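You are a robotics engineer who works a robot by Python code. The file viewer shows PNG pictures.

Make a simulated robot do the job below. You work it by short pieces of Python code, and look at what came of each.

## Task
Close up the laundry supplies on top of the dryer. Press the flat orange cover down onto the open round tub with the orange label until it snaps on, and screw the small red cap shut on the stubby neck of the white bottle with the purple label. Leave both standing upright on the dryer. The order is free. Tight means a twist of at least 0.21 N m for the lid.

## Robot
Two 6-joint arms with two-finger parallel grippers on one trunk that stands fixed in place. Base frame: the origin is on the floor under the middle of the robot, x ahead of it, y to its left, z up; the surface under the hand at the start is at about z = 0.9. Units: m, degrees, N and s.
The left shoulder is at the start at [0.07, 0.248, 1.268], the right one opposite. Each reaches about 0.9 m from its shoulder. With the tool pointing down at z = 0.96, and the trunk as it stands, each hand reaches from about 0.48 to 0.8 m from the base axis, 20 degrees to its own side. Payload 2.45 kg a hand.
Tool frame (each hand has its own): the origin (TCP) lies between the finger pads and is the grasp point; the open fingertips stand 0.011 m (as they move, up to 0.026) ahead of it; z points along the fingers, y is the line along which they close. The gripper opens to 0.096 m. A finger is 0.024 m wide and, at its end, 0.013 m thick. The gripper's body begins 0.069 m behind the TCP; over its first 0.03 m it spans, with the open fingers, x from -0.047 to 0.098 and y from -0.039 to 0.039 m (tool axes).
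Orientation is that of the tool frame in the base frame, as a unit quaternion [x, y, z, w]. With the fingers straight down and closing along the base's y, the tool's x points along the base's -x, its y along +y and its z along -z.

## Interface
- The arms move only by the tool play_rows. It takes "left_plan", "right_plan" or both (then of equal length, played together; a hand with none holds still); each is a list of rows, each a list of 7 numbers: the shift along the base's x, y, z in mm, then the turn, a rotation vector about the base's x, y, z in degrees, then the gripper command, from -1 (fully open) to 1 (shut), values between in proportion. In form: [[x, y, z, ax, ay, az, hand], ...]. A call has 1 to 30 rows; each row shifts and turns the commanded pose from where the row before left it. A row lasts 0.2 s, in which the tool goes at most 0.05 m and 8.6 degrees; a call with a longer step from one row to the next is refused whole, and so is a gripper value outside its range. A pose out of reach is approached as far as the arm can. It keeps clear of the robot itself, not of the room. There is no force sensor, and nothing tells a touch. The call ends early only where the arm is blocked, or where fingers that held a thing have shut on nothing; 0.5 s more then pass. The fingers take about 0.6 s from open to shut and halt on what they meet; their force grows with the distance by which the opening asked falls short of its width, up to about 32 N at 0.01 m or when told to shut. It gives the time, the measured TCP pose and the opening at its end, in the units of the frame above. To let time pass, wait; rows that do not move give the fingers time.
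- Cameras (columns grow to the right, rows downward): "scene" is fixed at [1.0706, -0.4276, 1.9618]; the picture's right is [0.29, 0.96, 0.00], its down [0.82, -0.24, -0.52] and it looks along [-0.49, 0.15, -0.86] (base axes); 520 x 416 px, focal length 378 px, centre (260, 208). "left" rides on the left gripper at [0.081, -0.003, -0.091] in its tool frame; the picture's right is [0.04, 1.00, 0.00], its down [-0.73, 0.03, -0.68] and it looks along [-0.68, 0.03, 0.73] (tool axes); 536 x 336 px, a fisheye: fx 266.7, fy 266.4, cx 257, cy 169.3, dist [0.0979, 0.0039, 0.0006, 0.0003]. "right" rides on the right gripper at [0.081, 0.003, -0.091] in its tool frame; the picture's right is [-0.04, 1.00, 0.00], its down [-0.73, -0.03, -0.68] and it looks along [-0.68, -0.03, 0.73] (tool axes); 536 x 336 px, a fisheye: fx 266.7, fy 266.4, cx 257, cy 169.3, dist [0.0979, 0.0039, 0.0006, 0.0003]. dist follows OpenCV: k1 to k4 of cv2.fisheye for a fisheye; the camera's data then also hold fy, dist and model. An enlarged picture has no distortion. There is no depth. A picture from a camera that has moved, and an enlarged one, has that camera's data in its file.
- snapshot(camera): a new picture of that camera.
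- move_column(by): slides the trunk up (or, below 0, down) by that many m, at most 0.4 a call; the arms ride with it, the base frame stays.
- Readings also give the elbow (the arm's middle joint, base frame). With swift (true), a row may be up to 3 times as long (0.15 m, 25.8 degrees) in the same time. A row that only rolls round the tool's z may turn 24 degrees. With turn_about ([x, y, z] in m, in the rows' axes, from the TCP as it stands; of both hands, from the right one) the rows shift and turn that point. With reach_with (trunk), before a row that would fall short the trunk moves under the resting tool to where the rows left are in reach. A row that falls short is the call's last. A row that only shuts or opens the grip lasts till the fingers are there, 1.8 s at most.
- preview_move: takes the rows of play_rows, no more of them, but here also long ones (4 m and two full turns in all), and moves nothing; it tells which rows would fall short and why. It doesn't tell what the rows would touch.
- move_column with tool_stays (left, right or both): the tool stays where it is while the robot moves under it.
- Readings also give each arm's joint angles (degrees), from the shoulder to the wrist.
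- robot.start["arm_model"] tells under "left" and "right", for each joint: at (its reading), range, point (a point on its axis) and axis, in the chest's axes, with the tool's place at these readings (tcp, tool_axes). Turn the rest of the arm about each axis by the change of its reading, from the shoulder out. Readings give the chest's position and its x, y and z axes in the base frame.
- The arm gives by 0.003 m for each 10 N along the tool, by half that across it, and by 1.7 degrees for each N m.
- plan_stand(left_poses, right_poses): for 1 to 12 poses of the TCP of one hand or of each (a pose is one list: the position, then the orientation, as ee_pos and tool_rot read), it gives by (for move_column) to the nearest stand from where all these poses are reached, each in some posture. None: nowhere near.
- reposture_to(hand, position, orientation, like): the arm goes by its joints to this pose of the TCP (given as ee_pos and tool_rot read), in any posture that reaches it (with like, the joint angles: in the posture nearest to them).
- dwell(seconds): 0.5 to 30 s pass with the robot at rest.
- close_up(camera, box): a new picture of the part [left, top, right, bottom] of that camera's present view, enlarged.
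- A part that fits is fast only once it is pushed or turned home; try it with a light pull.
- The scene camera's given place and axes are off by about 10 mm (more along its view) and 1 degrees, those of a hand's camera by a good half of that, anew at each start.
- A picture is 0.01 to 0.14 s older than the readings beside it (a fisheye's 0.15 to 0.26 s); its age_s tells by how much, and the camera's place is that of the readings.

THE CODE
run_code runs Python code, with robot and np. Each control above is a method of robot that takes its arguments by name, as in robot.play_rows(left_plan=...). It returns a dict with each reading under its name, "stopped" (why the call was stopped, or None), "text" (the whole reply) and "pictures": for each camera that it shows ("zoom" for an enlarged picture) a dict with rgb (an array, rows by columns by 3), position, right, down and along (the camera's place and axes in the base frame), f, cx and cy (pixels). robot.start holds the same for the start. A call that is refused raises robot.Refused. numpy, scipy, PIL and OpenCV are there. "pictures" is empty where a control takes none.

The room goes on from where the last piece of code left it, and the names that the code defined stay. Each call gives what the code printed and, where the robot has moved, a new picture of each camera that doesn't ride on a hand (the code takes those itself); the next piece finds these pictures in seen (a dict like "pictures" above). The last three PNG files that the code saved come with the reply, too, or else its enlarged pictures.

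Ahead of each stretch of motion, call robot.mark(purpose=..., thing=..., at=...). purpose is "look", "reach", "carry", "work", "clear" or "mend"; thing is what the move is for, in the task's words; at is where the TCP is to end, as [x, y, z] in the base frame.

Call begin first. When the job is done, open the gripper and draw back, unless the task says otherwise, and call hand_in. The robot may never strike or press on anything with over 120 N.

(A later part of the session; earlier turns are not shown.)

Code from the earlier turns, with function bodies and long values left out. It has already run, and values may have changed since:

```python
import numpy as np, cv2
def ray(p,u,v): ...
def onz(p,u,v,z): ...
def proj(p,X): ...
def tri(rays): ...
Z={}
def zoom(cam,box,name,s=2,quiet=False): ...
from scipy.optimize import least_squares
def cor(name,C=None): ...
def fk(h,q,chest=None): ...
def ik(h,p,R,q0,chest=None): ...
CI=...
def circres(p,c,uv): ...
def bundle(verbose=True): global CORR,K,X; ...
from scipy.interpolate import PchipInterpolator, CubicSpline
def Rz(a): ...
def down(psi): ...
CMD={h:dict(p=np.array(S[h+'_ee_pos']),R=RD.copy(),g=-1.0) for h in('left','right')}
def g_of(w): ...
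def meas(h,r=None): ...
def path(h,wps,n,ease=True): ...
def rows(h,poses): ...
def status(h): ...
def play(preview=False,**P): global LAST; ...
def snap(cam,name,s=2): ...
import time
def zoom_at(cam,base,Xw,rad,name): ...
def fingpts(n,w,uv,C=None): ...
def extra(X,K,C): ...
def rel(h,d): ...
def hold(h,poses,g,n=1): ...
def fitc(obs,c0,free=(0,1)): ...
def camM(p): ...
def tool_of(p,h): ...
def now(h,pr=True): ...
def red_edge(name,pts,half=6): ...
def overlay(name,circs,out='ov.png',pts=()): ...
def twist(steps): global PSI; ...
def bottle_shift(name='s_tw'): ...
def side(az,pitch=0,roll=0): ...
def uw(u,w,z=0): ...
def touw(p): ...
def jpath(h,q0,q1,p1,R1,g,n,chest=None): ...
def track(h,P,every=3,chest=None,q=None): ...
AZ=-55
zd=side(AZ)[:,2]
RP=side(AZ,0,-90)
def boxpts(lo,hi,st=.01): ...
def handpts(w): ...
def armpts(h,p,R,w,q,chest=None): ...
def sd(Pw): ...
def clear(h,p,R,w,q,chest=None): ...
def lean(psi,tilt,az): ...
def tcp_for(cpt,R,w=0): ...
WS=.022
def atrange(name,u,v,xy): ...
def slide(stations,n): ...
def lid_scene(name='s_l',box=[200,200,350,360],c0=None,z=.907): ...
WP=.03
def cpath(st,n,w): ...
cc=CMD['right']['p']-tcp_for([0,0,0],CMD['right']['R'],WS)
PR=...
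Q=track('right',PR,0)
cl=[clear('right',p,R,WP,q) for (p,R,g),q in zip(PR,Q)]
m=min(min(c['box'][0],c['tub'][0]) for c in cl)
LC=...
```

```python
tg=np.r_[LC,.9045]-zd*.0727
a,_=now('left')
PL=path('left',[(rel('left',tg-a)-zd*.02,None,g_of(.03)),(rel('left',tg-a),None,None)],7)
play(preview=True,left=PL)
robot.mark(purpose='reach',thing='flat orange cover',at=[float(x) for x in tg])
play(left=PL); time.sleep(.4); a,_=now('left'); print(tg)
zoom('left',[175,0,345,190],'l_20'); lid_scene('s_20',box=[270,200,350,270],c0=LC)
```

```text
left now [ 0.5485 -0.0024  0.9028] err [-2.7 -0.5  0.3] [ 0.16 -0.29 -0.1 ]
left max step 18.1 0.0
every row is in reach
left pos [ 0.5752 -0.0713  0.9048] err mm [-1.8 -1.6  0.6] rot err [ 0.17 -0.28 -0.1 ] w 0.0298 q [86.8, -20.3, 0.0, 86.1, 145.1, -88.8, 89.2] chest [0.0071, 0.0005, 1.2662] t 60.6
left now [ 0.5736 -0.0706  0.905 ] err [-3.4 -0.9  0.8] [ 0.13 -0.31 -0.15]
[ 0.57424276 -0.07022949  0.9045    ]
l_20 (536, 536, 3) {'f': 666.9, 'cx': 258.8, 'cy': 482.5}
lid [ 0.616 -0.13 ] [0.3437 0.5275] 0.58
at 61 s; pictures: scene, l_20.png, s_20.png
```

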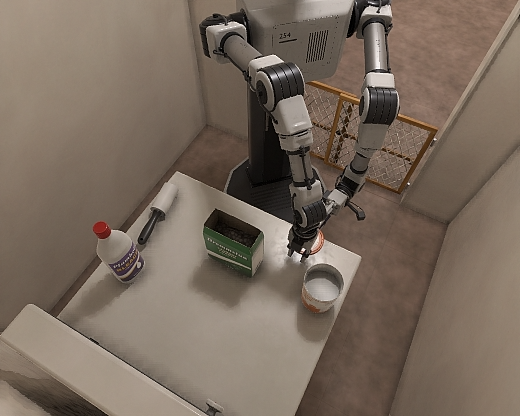

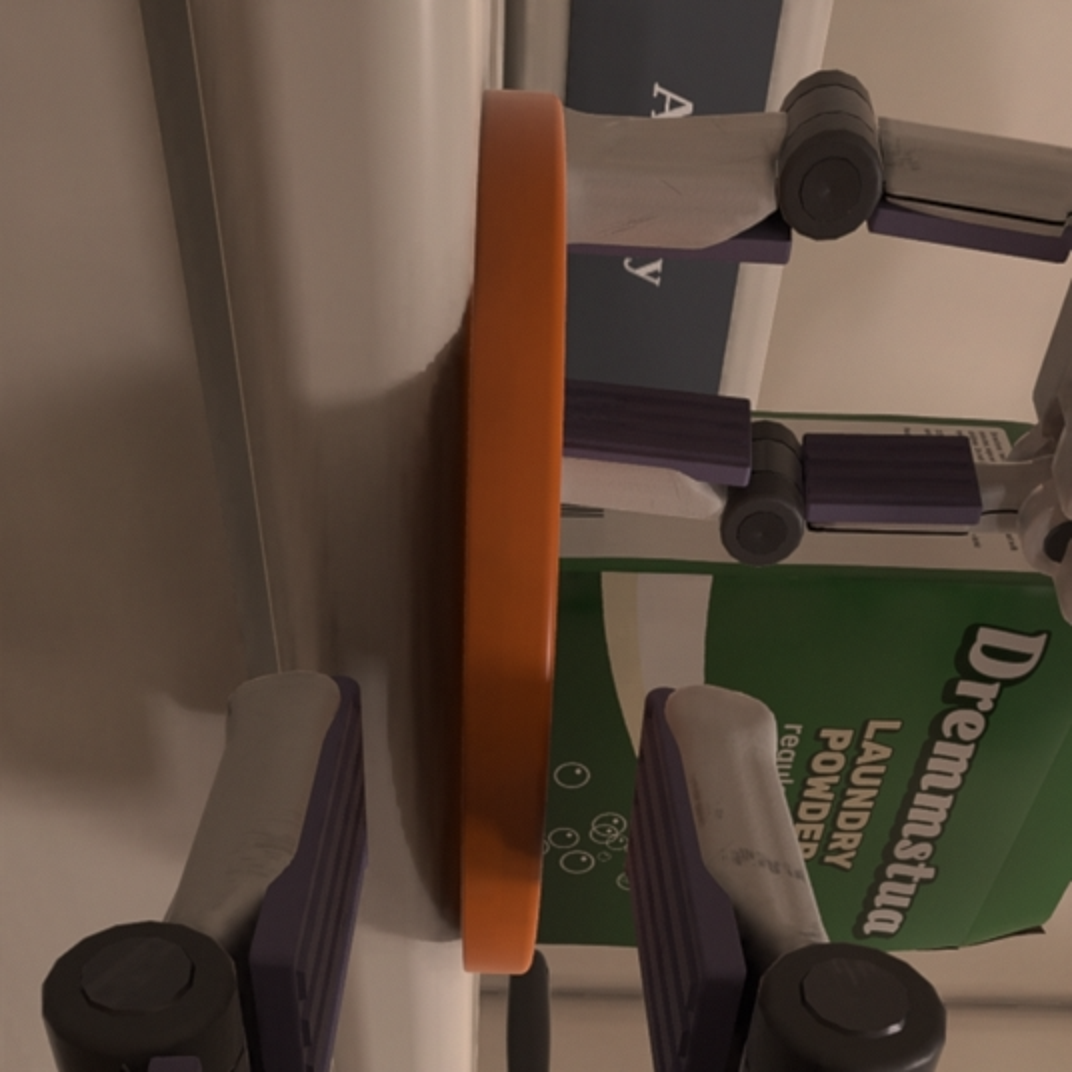

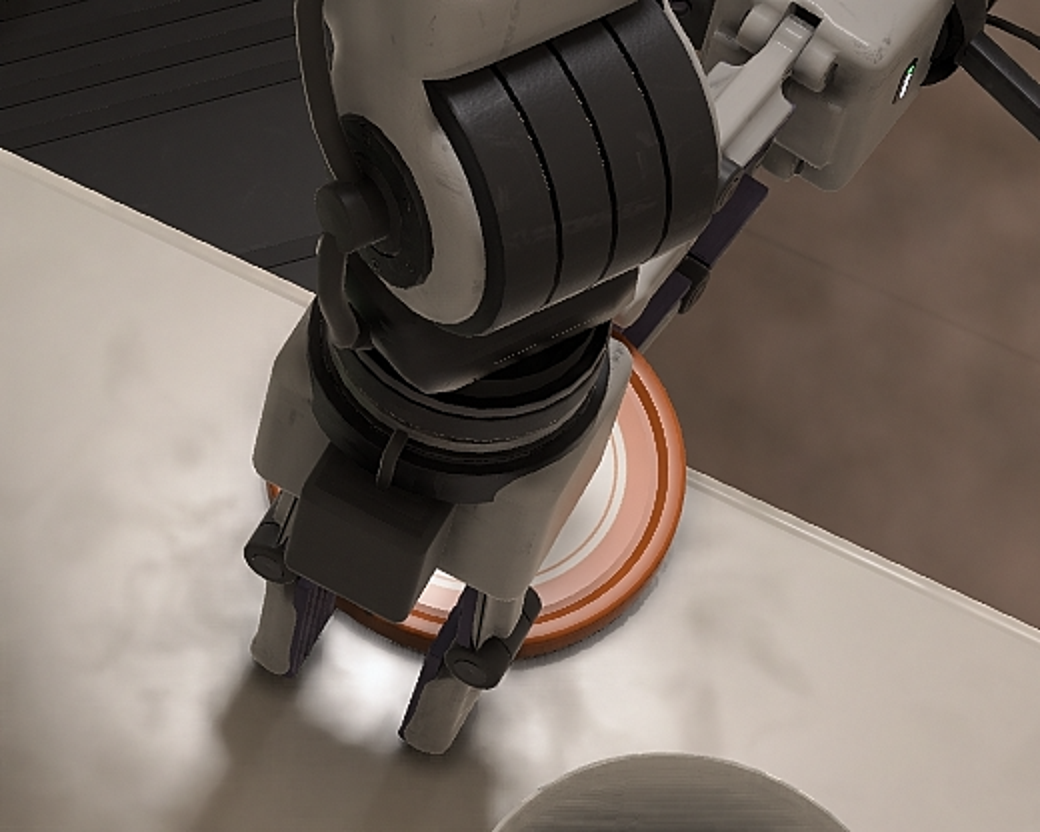

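```python
def lid_in_left(name,uv1,uv2,R=.0547):
    tp,tR=tool_of(Z[name],'left'); A=[];b=[]
    for (u,v),sg in((uv1,1),(uv2,-1)):
        o,d=ray(cor(name),u/2,v/2); o=(tR.T@(o-tp))[[0,2]]; d=(tR.T@d)[[0,2]]; d/=np.linalg.norm(d)
        n=np.array([-d[1],d[0]])*sg; A.append(n); b.append(n@o+R)
    return np.linalg.solve(A,b)
li=lid_in_left('l_20',(515,90),(497,974)); print('lid centre tool x,z',li)
if li[1]<.076:
    play(left=hold('left',[],1.0)); time.sleep(.4); now('left')
    zoom('left',[175,0,345,190],'l_21'); snap('right','r_21')
```

```text
lid centre tool x,z [0.0012964  0.07371068]
left pos [ 0.5753 -0.0714  0.9049] err mm [-1.7 -1.7  0.7] rot err [ 0.17 -0.28 -0.1 ] w 0.0097 q [86.9, -20.3, 0.0, 86.1, 145.2, -88.7, 89.2] chest [0.007, 0.0006, 1.2662] t 61.4
left now [ 0.5738 -0.0707  0.9053] err [-3.2 -1.   1. ] [ 0.18 -0.28 -0.14]
l_21 (536, 536, 3) {'f': 666.9, 'cx': 258.8, 'cy': 482.5}
at 61 s; pictures: scene, l_21.png, r_21.png
```

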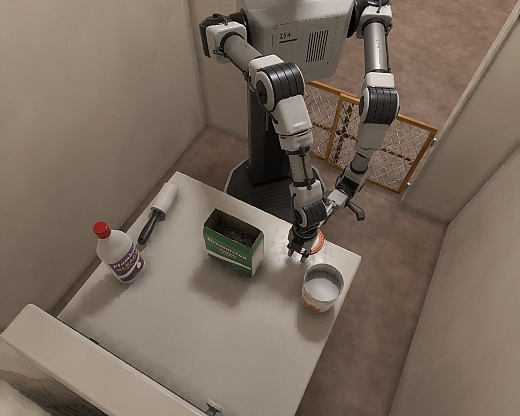

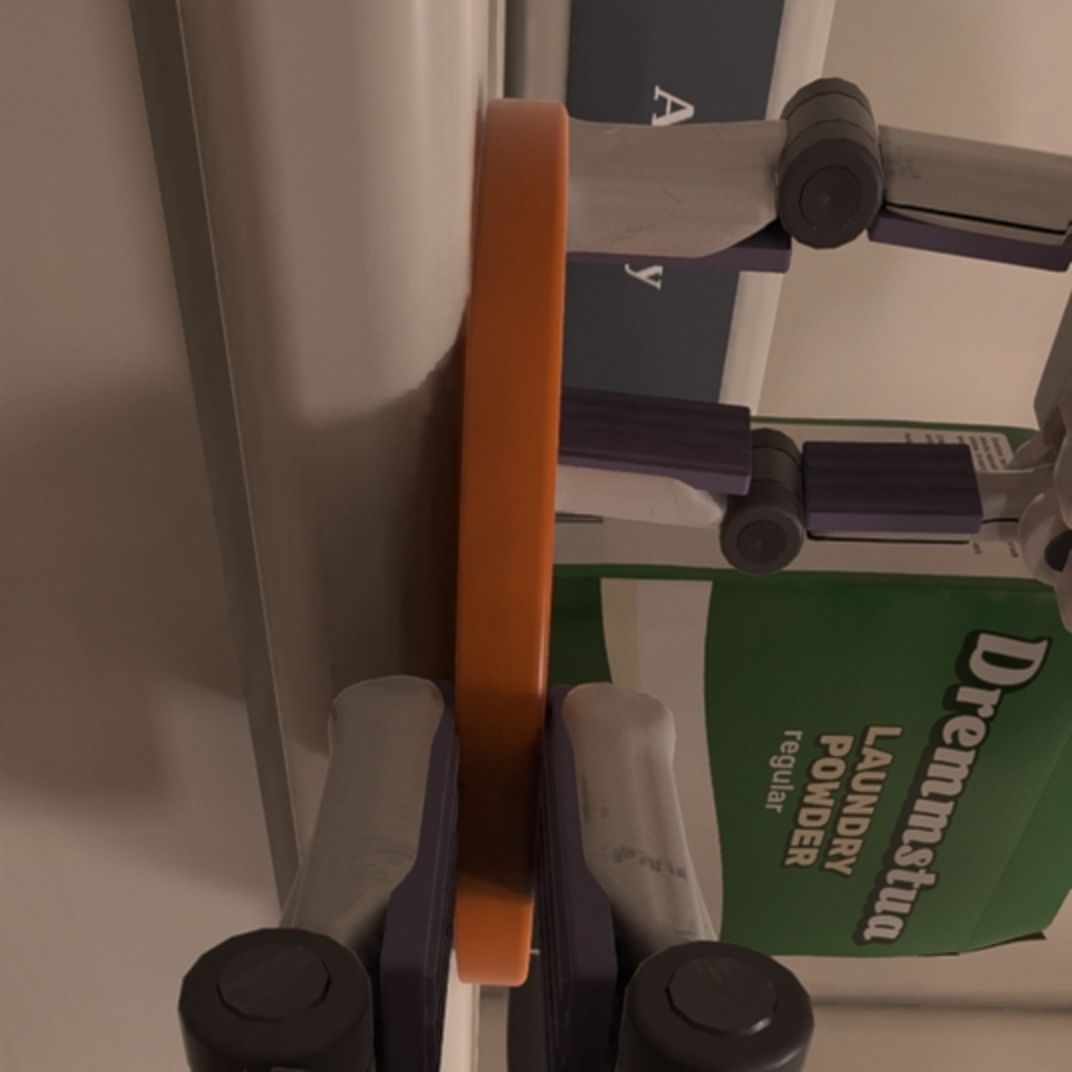

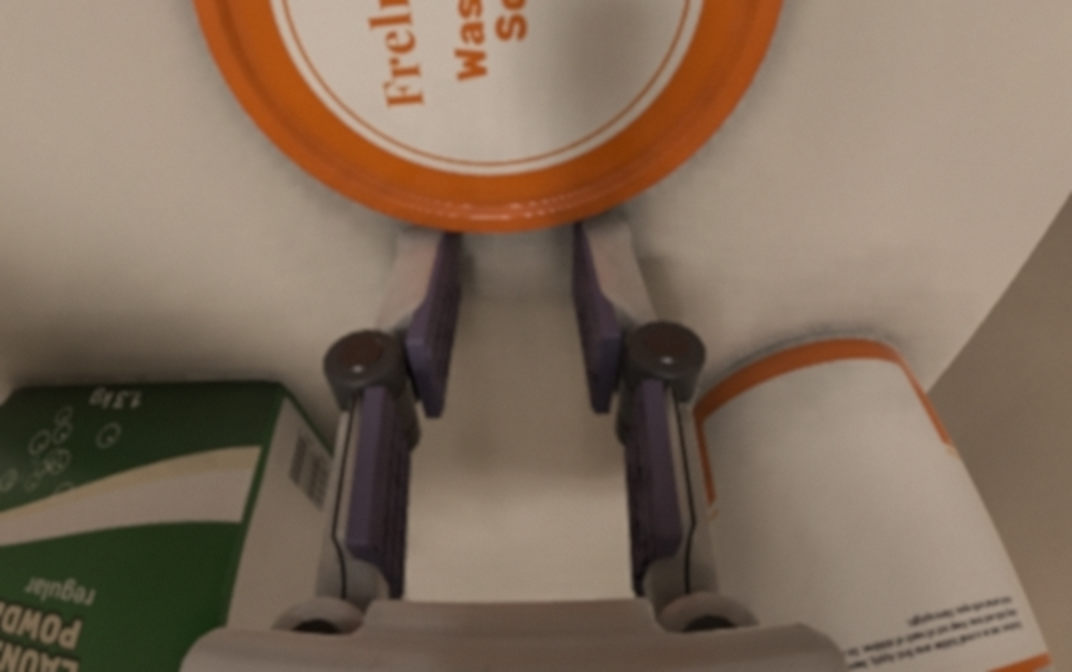

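```python
li=lid_in_left('l_21',(520,100),(492,986)); print(li)
LIN=np.array([li[0],-.0046,li[1]])
TUB=K['tub'].copy()
def lpose(s,z,th,lat=0,g=1.0):
    R=side(AZ,th,-90); c=np.r_[TUB[:2],z]+zd*s+side(AZ,0,-90)[:,0]*lat
    return (c-R@LIN,R,g)
RPR=lean(7,20,7); ad=Rz(7)[:,0]
hover=tcp_for(np.r_[TUB[:2],1.10]-ad*.04,RPR,WP)
PR=path('right',[(rel('right',uw(-.002,.007,.012)),None,None),(rel('right',uw(-.002,.01,.13)),lean(-42,7,-40),None),(rel('right',uw(.02,.025,.195)),lean(-18,13,-15),None),(hover,RPR,None)],15)
PL=hold('left',[],None,4)+path('left',[(rel('left',[0,0,.03]),None,None),(rel('left',[.02,0,.125]),side(AZ,2,-90),None),(rel('left',[.075,-.008,.16]),side(AZ,5,-90),None),lpose(.003,1.044,10)],18)
PR=hold('right',PR,None,len(PL)-len(PR))
QR=track('right',PR,0); QL=track('left',PL,0)
from scipy.spatial import cKDTree
t=np.linspace(0,2*np.pi,40); LIDP=np.vstack([np.stack([r*np.cos(t),0*t+y,r*np.sin(t)],1) for r in(.02,.04,.0547) for y in(0,.009)])+LIN
for a,b,qa,qb in zip(PR,PL,QR,QL):
    A=np.vstack(list(armpts('right',a[0],a[1],WP,qa).values())); B=np.vstack(list(armpts('left',b[0],b[1],.01,qb).values())); Lp=LIDP@b[1].T+b[0]; T=cKDTree(A)
    print(qa.round(),qb.round(),'R-L',round(T.query(B)[0].min()*1000),'R-lid',round(T.query(Lp)[0].min()*1000),'R',round(min(sd(A).values())*1000),'L',round(min(sd(B).values())*1000),'lid',round(min(sd(Lp).values())*1000))
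play(preview=True,left=PL,right=PR)
print(ik('right',tcp_for(np.r_[TUB[:2],1.015]+ad*.004,RPR,WP),RPR,QR[-1]))
```

```text
[0.00065127 0.07201104]
[110. -10.   0.  71.  -3. -35.  59.] [ 86. -20.   0.  86. 145. -88.  90.] R-L 70 R-lid 7 R 34 L 160 lid 76
[112. -10.   0.  72.  -3. -36.  58.] [ 86. -20.   0.  86. 145. -88.  90.] R-L 86 R-lid 18 R 32 L 160 lid 76
[115. -10.   0.  74.  -2. -38.  55.] [ 86. -20.   0.  86. 145. -88.  90.] R-L 113 R-lid 47 R 40 L 160 lid 76
[120. -10.   0.  75.  -0. -40.  53.] [ 86. -20.   0.  86. 145. -88.  90.] R-L 129 R-lid 86 R 41 L 160 lid 76
[124. -10.   0.  76.   0. -43.  51.] [ 87. -20.   0.  86. 145. -89.  90.] R-L 147 R-lid 115 R 46 L 160 lid 76
[126. -10.   0.  77.   1. -43.  45.] [ 89. -21.   0.  88. 146. -89.  90.] R-L 156 R-lid 127 R 52 L 160 lid 76
[128. -10.   0.  77.   1. -43.  39.] [ 92. -22.   0.  91. 147. -90.  91.] R-L 159 R-lid 131 R 63 L 160 lid 76
[129. -10.   0.  76.   1. -43.  33.] [ 95. -23.   0.  94. 148. -90.  92.] R-L 157 R-lid 128 R 74 L 159 lid 75
[130. -10.   0.  75.   2. -43.  27.] [ 99. -23.   0.  96. 147. -90.  94.] R-L 150 R-lid 117 R 81 L 156 lid 72
[129. -10.   0.  74.   2. -41.  20.] [102. -23.   0.  98. 146. -89.  95.] R-L 139 R-lid 100 R 81 L 151 lid 67
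[128.  -9.   0.  72.   3. -40.  14.] [105. -23.   0.  99. 145. -88.  97.] R-L 133 R-lid 86 R 80 L 146 lid 61
[127.  -9.   0.  69.   4. -40.   7.] [107. -23.   0. 100. 145. -87.  99.] R-L 129 R-lid 76 R 77 L 140 lid 55
[125.  -8.   0.  65.   5. -41.   1.] [110. -23.   0.  99. 145. -84. 102.] R-L 116 R-lid 65 R 76 L 127 lid 43
[124.  -8.   0.  63.   6. -41.  -3.] [111. -23.   0.  96. 144. -80. 105.] R-L 105 R-lid 50 R 76 L 110 lid 31
[123.  -8.   0.  62.   6. -41.  -4.] [112. -23.   0.  93. 144. -76. 107.] R-L 89 R-lid 41 R 76 L 92 lid 26
[123.  -8.   0.  62.   6. -41.  -4.] [111. -23.   0.  89. 144. -72. 109.] R-L 75 R-lid 41 R 76 L 75 lid 23
[123.  -8.   0.  62.   6. -41.  -4.] [110. -22.   0.  84. 142. -68. 111.] R-L 58 R-lid 41 R 76 L 58 lid 20
[123.  -8.   0.  62.   6. -41.  -4.] [109. -22.   0.  79. 140. -63. 113.] R-L 43 R-lid 41 R 76 L 41 lid 18
[123.  -8.   0.  62.   6. -41.  -4.] [107. -21.   0.  73. 138. -59. 116.] R-L 30 R-lid 41 R 76 L 25 lid 15
[123.  -8.   0.  62.   6. -41.  -4.] [105. -21.   0.  67. 135. -55. 119.] R-L 24 R-lid 39 R 76 L 16 lid 13
[123.  -8.   0.  62.   6. -41.  -4.] [103. -20.   0.  63. 133. -53. 121.] R-L 25 R-lid 38 R 76 L 14 lid 11
[123.  -8.   0.  62.   6. -41.  -4.] [103. -20.   0.  62. 133. -52. 122.] R-L 25 R-lid 38 R 76 L 14 lid 12
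left max step 23.0 0.9
right max step 39.4 6.1
left hand would fall short: row 10, 11 (row 10: joint 2 at its end (1 is at the shoulder); short by 0.018 m and 0.0 degrees; another posture of the arm reaches the last pose; with reach_with the robot looks for a place from which the rows are in reach)
(array([106.52302384,  -7.14403692,   0.        ,  41.92334686,
         2.79458326, -44.50937562,  -1.44223541]), np.float64(4.685000930338332e-13))
at 61 s; pictures: scene
```

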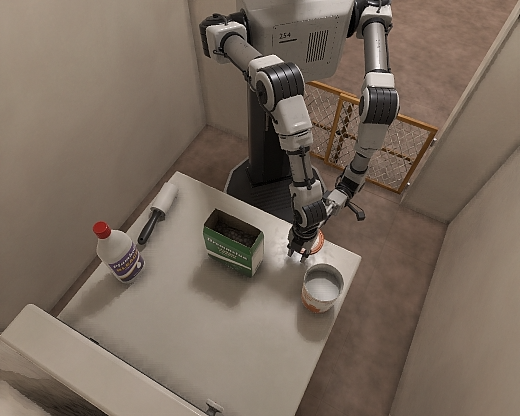

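```python
hover=tcp_for(np.r_[TUB[:2],1.10]-ad*.04+[0,-.015,0],RPR,WP)
PR=path('right',[(rel('right',uw(-.002,.007,.012)),None,None),(rel('right',uw(-.002,.01,.13)),lean(-42,7,-40),None),(rel('right',uw(.015,.03,.195)),lean(-18,13,-15),None),(hover,RPR,None)],15)
PL=hold('left',[],None,4)+path('left',[(rel('left',[0.004,0.004,.03]),None,None),(rel('left',[.04,.032,.125]),side(AZ-1,2,-90),None),(rel('left',[.09,.016,.162]),side(AZ-1,5,-90),None),lpose(.003,1.044,10)],18)
PR=hold('right',PR,None,len(PL)-len(PR))
QR=track('right',PR,0); QL=track('left',PL,0); M=[]
for a,b,qa,qb in zip(PR,PL,QR,QL):
    A=np.vstack(list(armpts('right',a[0],a[1],WP,qa).values())); B=np.vstack(list(armpts('left',b[0],b[1],.01,qb).values())); Lp=LIDP@b[1].T+b[0]; T=cKDTree(A)
    M.append([qb[1],T.query(B)[0].min()*1000,T.query(Lp)[0].min()*1000,min(sd(A).values())*1000,min(sd(B).values())*1000,min(sd(Lp).values())*1000])
M=np.min(M,0); print(M.round(1))
txt=robot.preview_move(left_plan=rows('left',PL),right_plan=rows('right',PR))['text']; print(txt)
if 'every row' in txt and M[0]>-22.6 and M[1:].min()>5:
    robot.mark(purpose='carry',thing='flat orange cover',at=[float(x) for x in lpose(0,1.03,10)[0]])
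    play(left=PL,right=PR); time.sleep(.5); now('left'); now('right')
    zoom('left',[150,0,345,190],'l_22'); snap('right','r_22'); zoom('scene',[280,225,365,320],'s_22')
```

```text
[-20.9  30.8   7.2  32.3  13.8  11.4]
every row is in reach
left pos [ 0.7576 -0.109   1.0619] err mm [-1.7 -0.7  0.9] rot err [-0.12 -0.04 -0.06] w 0.0097 q [103.5, -20.4, 0.0, 63.1, 133.1, -52.6, 121.6] chest [0.0061, -0.0013, 1.2676] t 66.3
right pos [ 0.7596 -0.1835  1.1306] err mm [-1.4 -1.   2.1] rot err [-0.05  0.03 -0.14] w 0.0296 q [124.3, -6.1, 0.0, 63.6, 5.8, -40.4, -5.0] chest [0.0061, -0.0013, 1.2676] t 66.3
left now [ 0.7578 -0.1092  1.0619] err [-1.5 -0.9  0.9] [-0.05 -0.21 -0.15]
right now [ 0.7594 -0.1832  1.1292] err [-1.6 -0.8  0.7] [-0.01 -0.1  -0.06]
l_22 (536, 536, 3) {'f': 638.8, 'cx': 295.8, 'cy': 476.4}
s_22 (416, 520, 3) {'f': 1654.2, 'cx': -13.7, 'cy': -74.4}
at 66 s; pictures: scene, l_22.png, r_22.png, s_22.png
```

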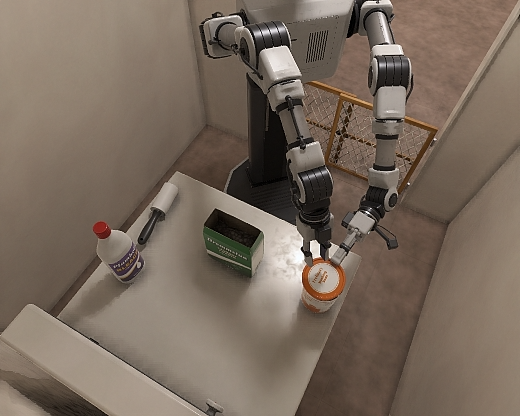

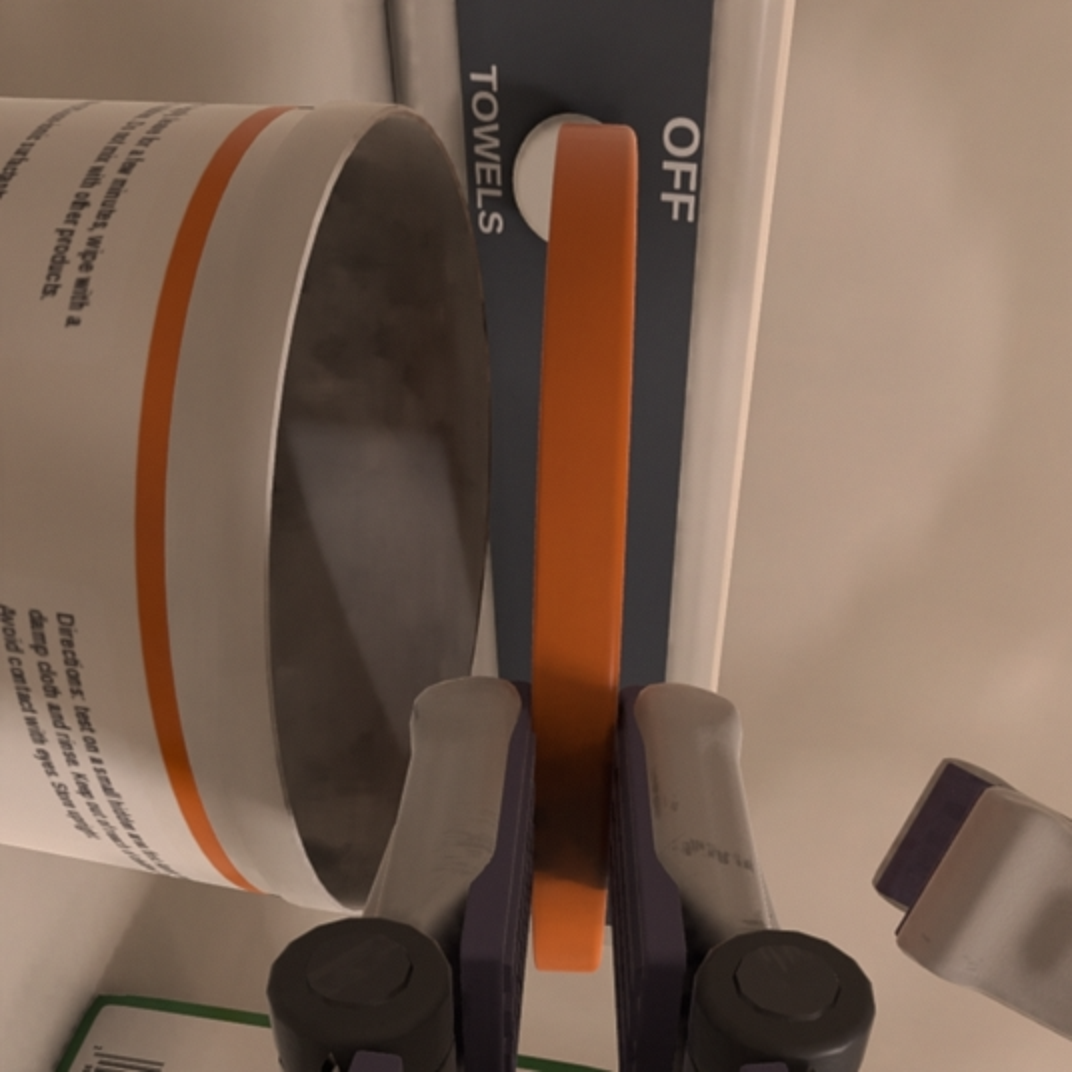

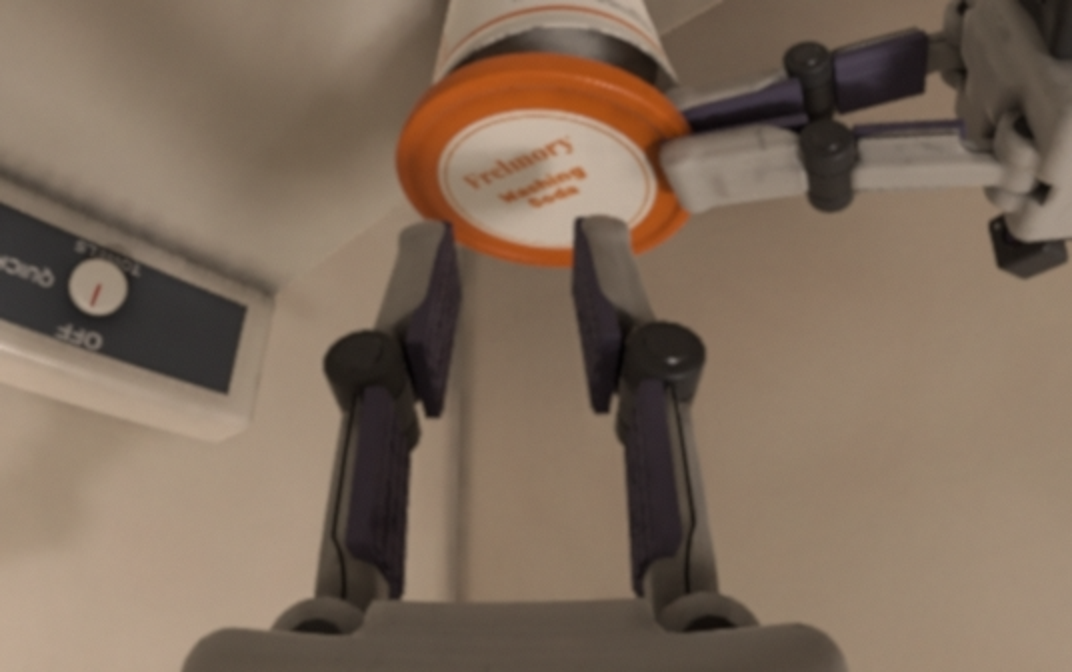

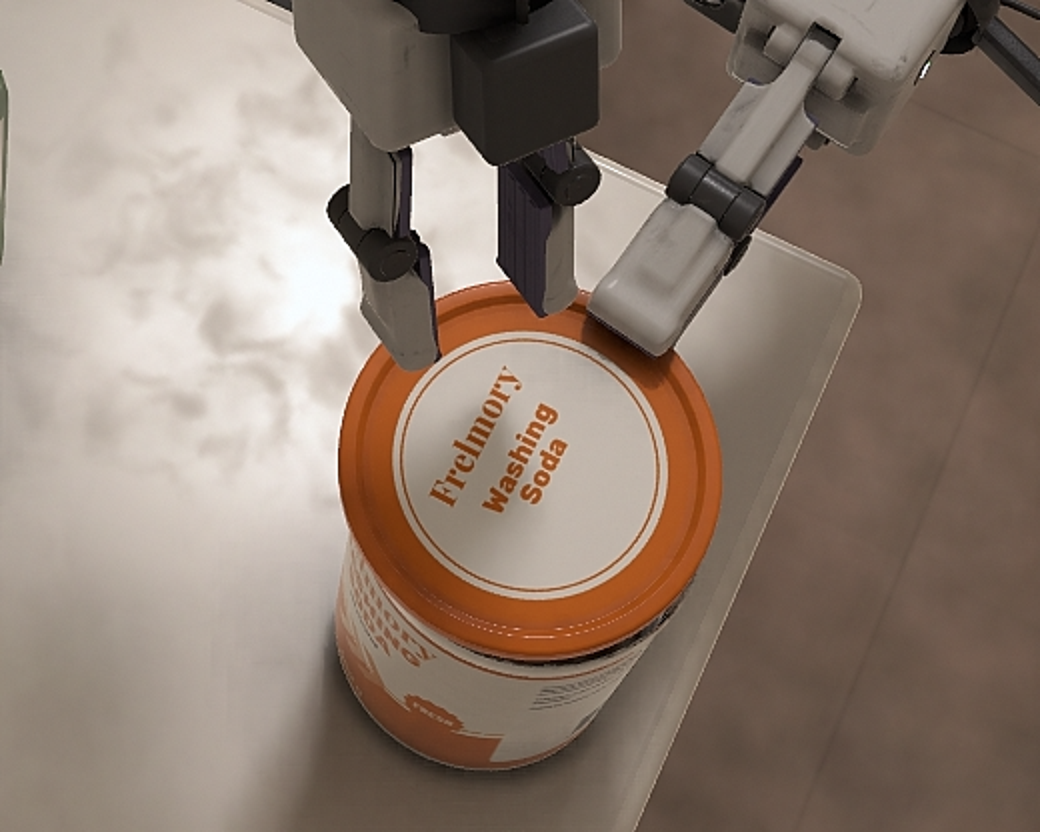

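```python
zoom('right',[185,0,365,145],'r_lid22')
xa=side(AZ,0,-90)[:,0]
def sl(d): return (np.array([d@zd,d@xa,d[2]])*1000).round(1)
tl,r=fitc([('l_22',[(395,104),(345,150),(300,270),(273,450),(267,620),(280,790),(310,880),(440,140),(472,240),(490,430),(486,570),(474,670)])],TUB,(0,1,2)); print('tub by left',tl,r)
li=lid_in_left('l_22',(595,124),(566,971)); print(li)
tp,tR=tool_of(Z['l_22'],'left'); lc=tp+tR@[li[0],-.0046,li[1]]; print(lc,'s,lat,z by left',sl(lc-tl[:3]))
def fit_tilted(name,uv,R,c0,r,free):
    p=cor(name); uv=np.array(uv)/2; t=np.linspace(0,2*np.pi,3000)
    def f(x):
        c=np.array(c0,float); c[free]=x; o=[]
        for u,v in uv:
            a,d=ray(p,u,v); n=R[:,1]; P=a+d*((c-a)@n)/(d@n); o.append((np.linalg.norm(P-c)-r)*1000)
        return o
    s=least_squares(f,np.array(c0)[free],x_scale=.01); c=np.array(c0,float); c[free]=s.x; return c,np.abs(s.fun).max().round(2)
ts,_=fitc(CI['tub'][:1],TUB); 
c,r=fit_tilted('s_22',[(527,331),(392,460),(531,600),(669,468)],tR,lc+tR[:,1]*.0082,.0393,[0,1]); print('scene',ts,c,r,sl(c-tR[:,1]*.0082-ts[:3]))
overlay('l_22',[tl])
```

```text
r_lid22 (536, 536, 3) {'f': 693.9, 'cx': 210.9, 'cy': 554.4}
tub by left [ 0.8001 -0.1614  1.0261  0.0516] 0.84
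[0.00060546 0.07244155]
[ 0.79866001 -0.16675553  1.04503195] s,lat,z by left [ 3.6 -4.3 18.9]
scene [ 0.798  -0.163   1.0241  0.0516] [ 0.79699714 -0.16810059  1.05311125] 0.33 [ 2.2 -3.7 20.9]
at 66 s; pictures: r_lid22.png, ov.png
```

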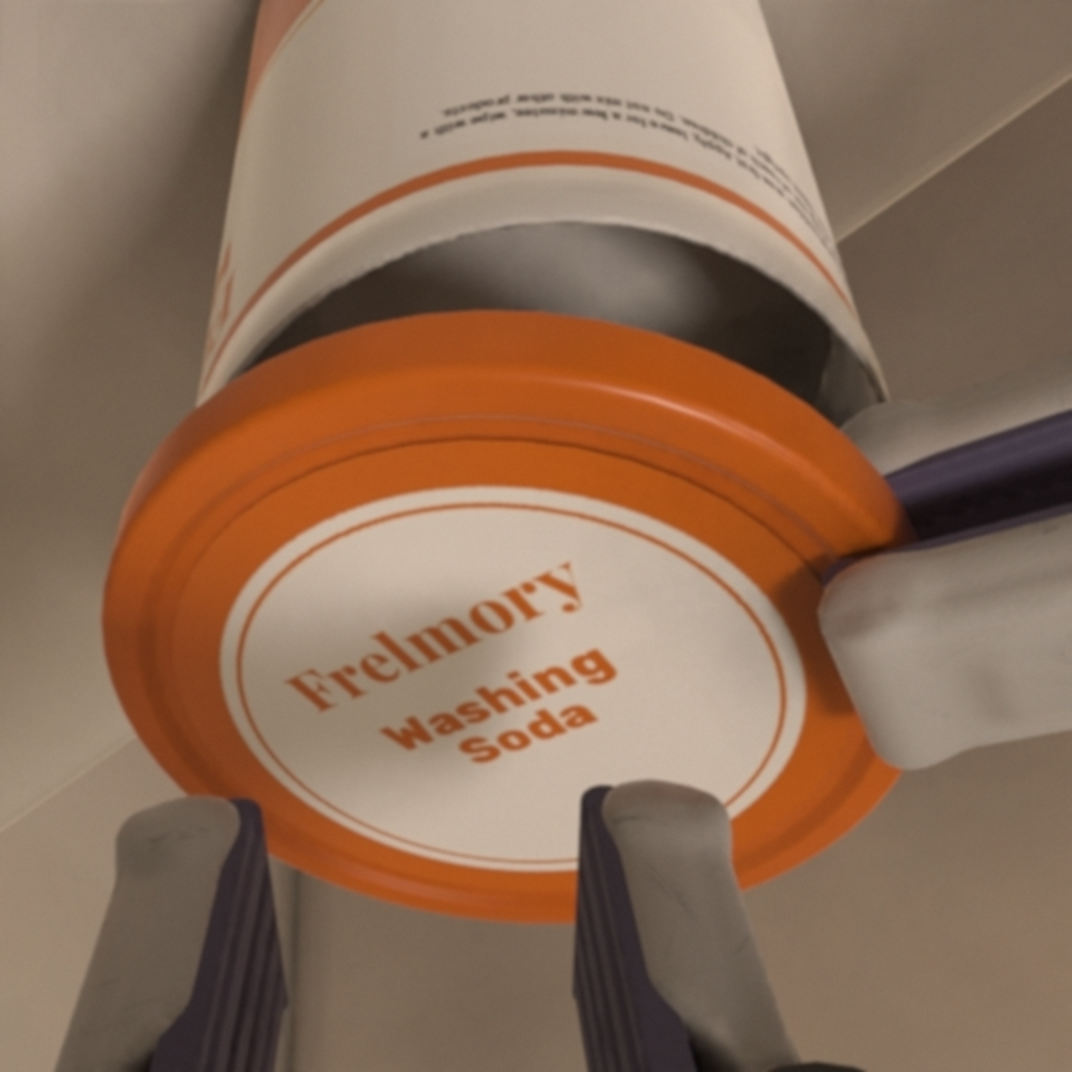

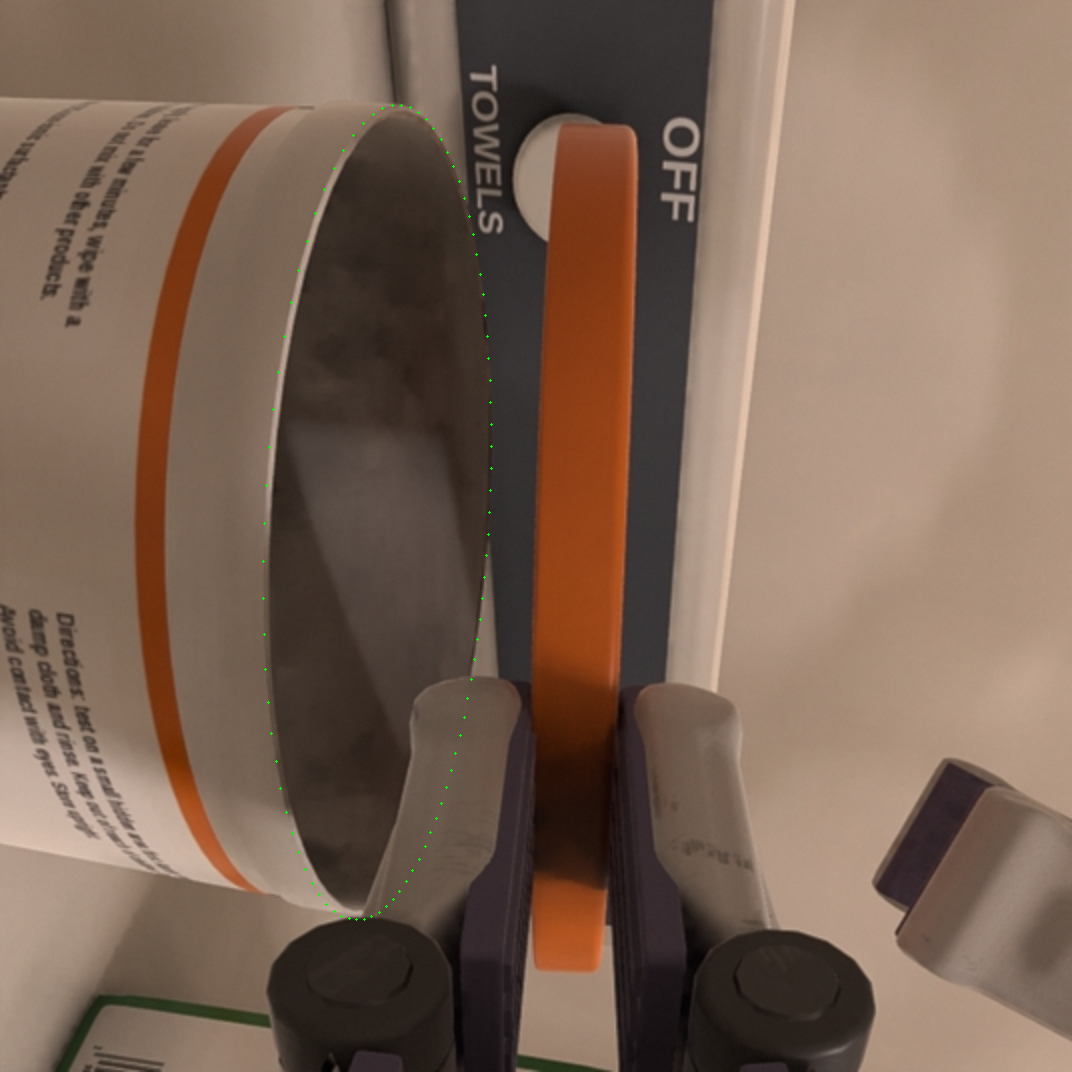

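```python
tr,r=fitc([('r_lid22',[(228,378),(310,303),(420,246),(570,220),(720,245),(820,308),(878,390)])],TUB); 
c,r2=fit_tilted('r_lid22',[(480,485),(220,660),(520,871),(806,690),(300,535),(720,560)],tR,lc+tR[:,1]*.0082-[0,0,.0015],.0393,[0,1]); print('right',tr,r,c,r2,sl(c-tR[:,1]*.0082-tr[:3]))
d=xa*.0037-zd*.0008
PL=path('left',[(rel('left',d+[0,0,-.005]),None,None),(rel('left',d+[0,0,-.0125]),None,None)],5)
play(left=PL); time.sleep(.5); now('left')
zoom('left',[150,0,345,190],'l_23'); zoom('right',[185,0,365,145],'r_23'); zoom('scene',[294,256,352,318],'s_23')
```

```text
right [ 0.8019 -0.1634  1.0241  0.0516] 0.84 [ 0.80054851 -0.16847516  1.05161125] 0.28 [ 2.  -4.  19.4]
left pos [ 0.7601 -0.1045  1.0487] err mm [-1.7  1.   0.2] rot err [-0.12 -0.04 -0.06] w 0.0097 q [101.4, -19.7, 0.0, 61.1, 132.4, -52.4, 121.3] chest [0.0062, -0.0012, 1.2676] t 67.5
left now [ 0.759  -0.1067  1.0502] err [-2.8 -1.2  1.6] [-0.11 -0.23 -0.22]
l_23 (536, 536, 3) {'f': 638.8, 'cx': 295.8, 'cy': 476.4}
r_23 (536, 536, 3) {'f': 693.9, 'cx': 210.9, 'cy': 554.4}
s_23 (416, 520, 3) {'f': 2534.7, 'cx': -162.7, 'cy': -322.1}
at 68 s; pictures: scene, l_23.png, r_23.png, s_23.png
```

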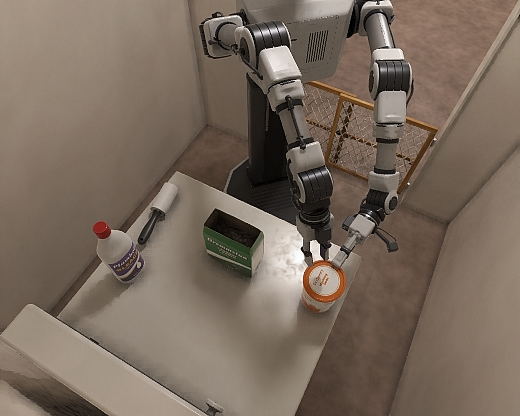

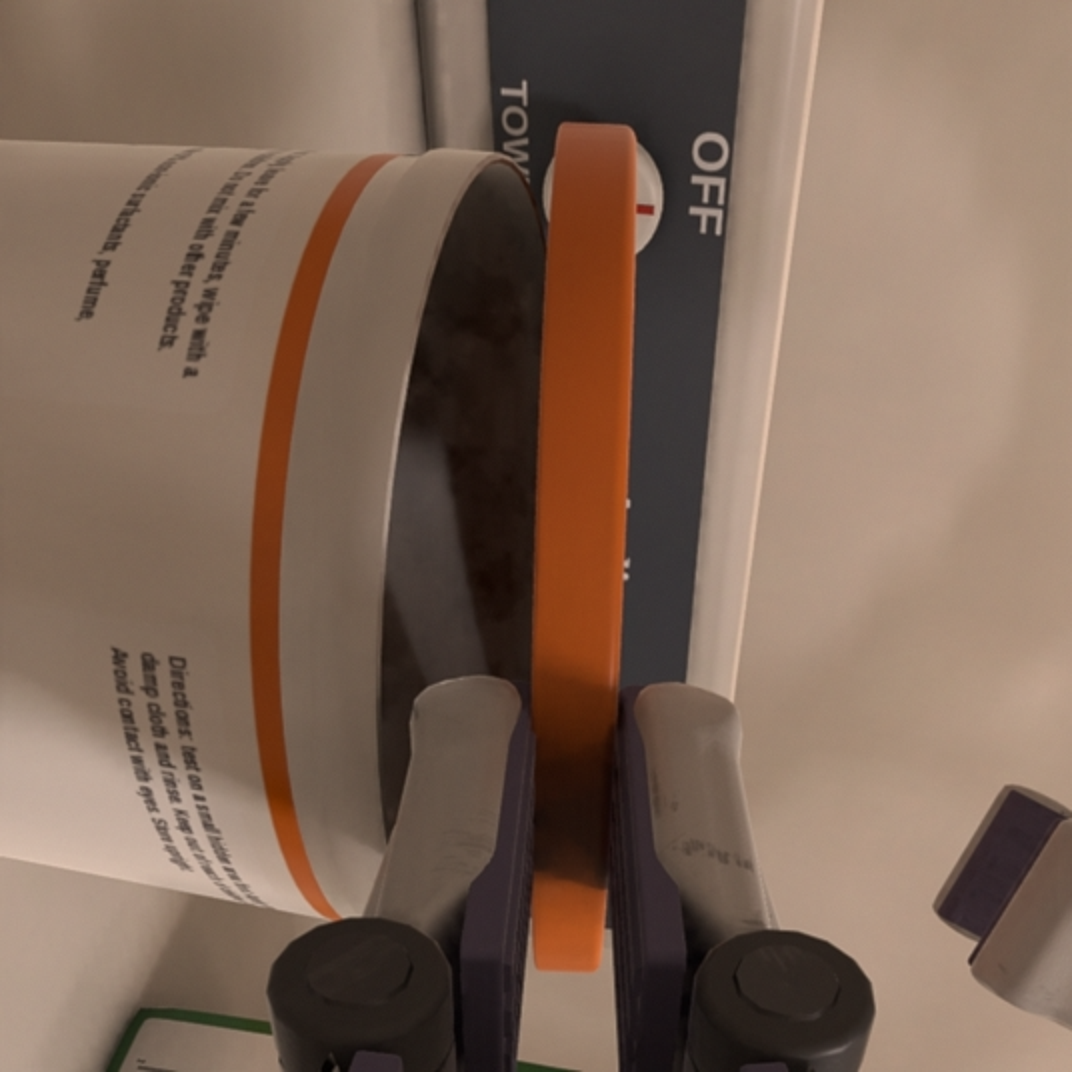

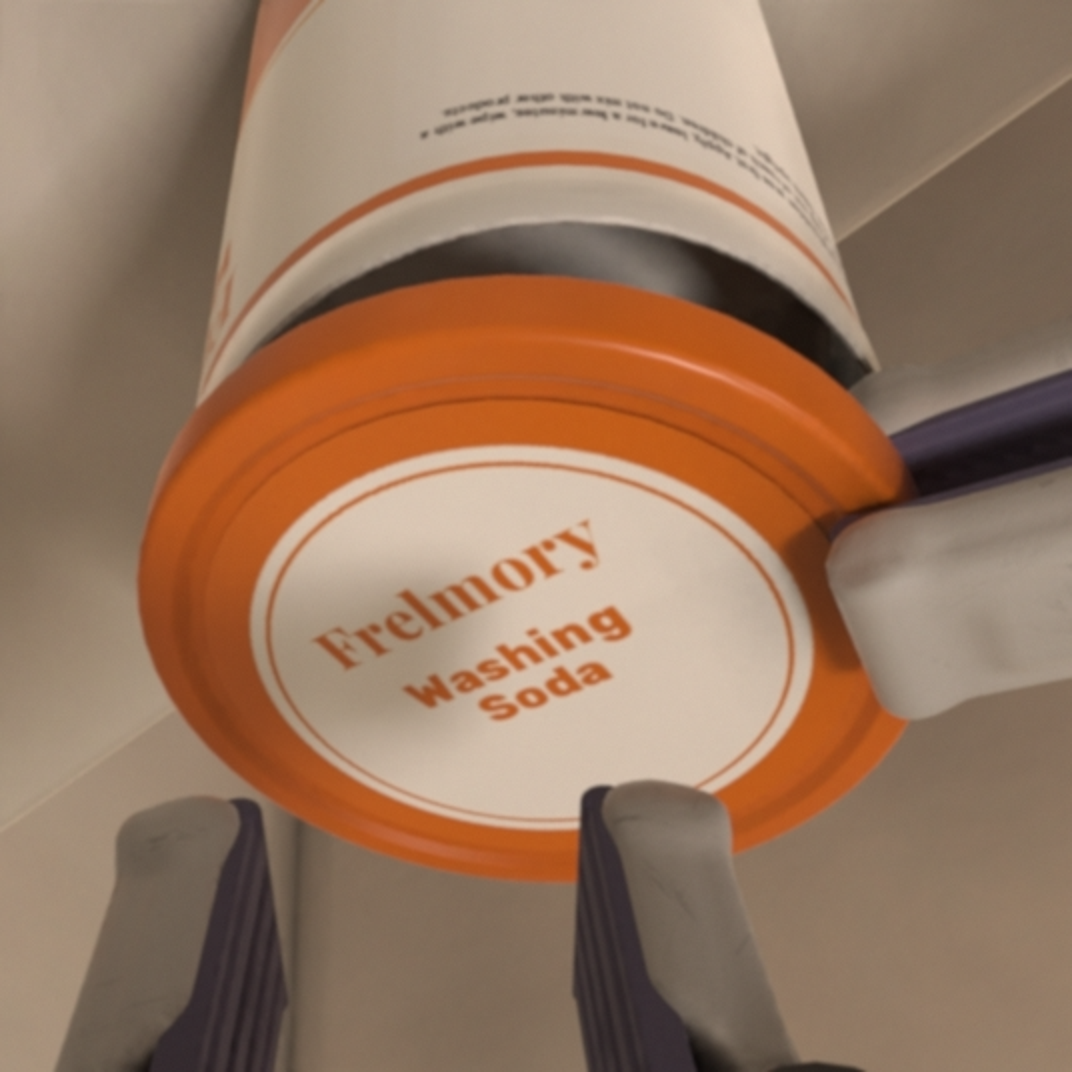

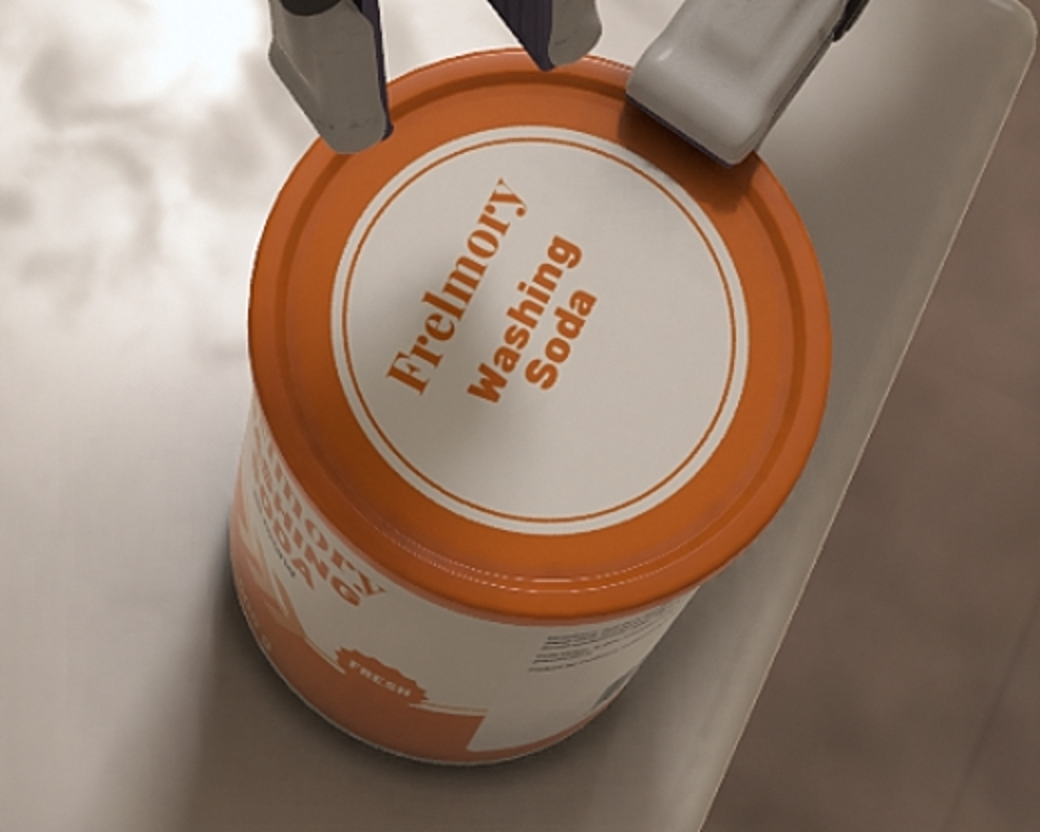

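```python
best=[]
for dz in (.005,.006,.007,.008):
    c0=np.r_[TUB[:2],1.0241+dz]+tR[:,1]*.0082
    c1,_=fit_tilted('s_23',[(535,125),(331,322),(545,535),(748,338)],tR,c0,.0393,[0,1])
    c2,_=fit_tilted('r_23',[(520,444),(250,625),(545,830),(814,655),(330,500),(740,520)],tR,c0,.0393,[0,1])
    a,b=sl(c1-tR[:,1]*.0082-ts[:3]),sl(c2-tR[:,1]*.0082-tr[:3]); print(a,b); best.append((np.linalg.norm(a-b),(a+b)/2))
o=min(best,key=lambda x:x[0])[1]; print(o)
if abs(o[1])<1.2 and 0<o[0]<4:
    c=CMD['left']; piv=c['p']+c['R']@[0,-.0046,.125]; R2=side(AZ,11.3,-90); p2=piv-R2@[0,-.0046,.125]
    robot.mark(purpose='clear',thing='flat orange cover',at=[float(x) for x in p2-R2[:,2]*.03])
    play(left=[(p2,R2,1.0),(p2,R2,g_of(.0145))]); time.sleep(.5)
    zoom('left',[150,0,345,190],'l_24'); zoom('right',[185,0,365,145],'r_24'); zoom('scene',[294,256,352,318],'s_24')
```

```text
[-0.1 -0.1  5. ] [1.9 3.5 5. ]
[0.3 0.  6. ] [1.5 2.7 6. ]
[0.7 0.1 7. ] [1.1 1.9 7. ]
[1.2 0.2 8. ] [0.8 1.  8. ]
[1.  0.6 8. ]
left pos [ 0.7609 -0.106   1.0512] err mm [-1.3  0.  -0.1] rot err [ 0.07  0.12 -0.  ] w 0.0144 q [102.3, -19.9, 0.0, 61.4, 131.3, -50.9, 122.6] chest [0.0062, -0.0012, 1.2676] t 68.4
l_24 (536, 536, 3) {'f': 638.8, 'cx': 295.8, 'cy': 476.4}
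r_24 (536, 536, 3) {'f': 693.9, 'cx': 210.9, 'cy': 554.4}
s_24 (416, 520, 3) {'f': 2534.7, 'cx': -162.7, 'cy': -322.1}
at 68 s; pictures: scene, l_24.png, r_24.png, s_24.png
```

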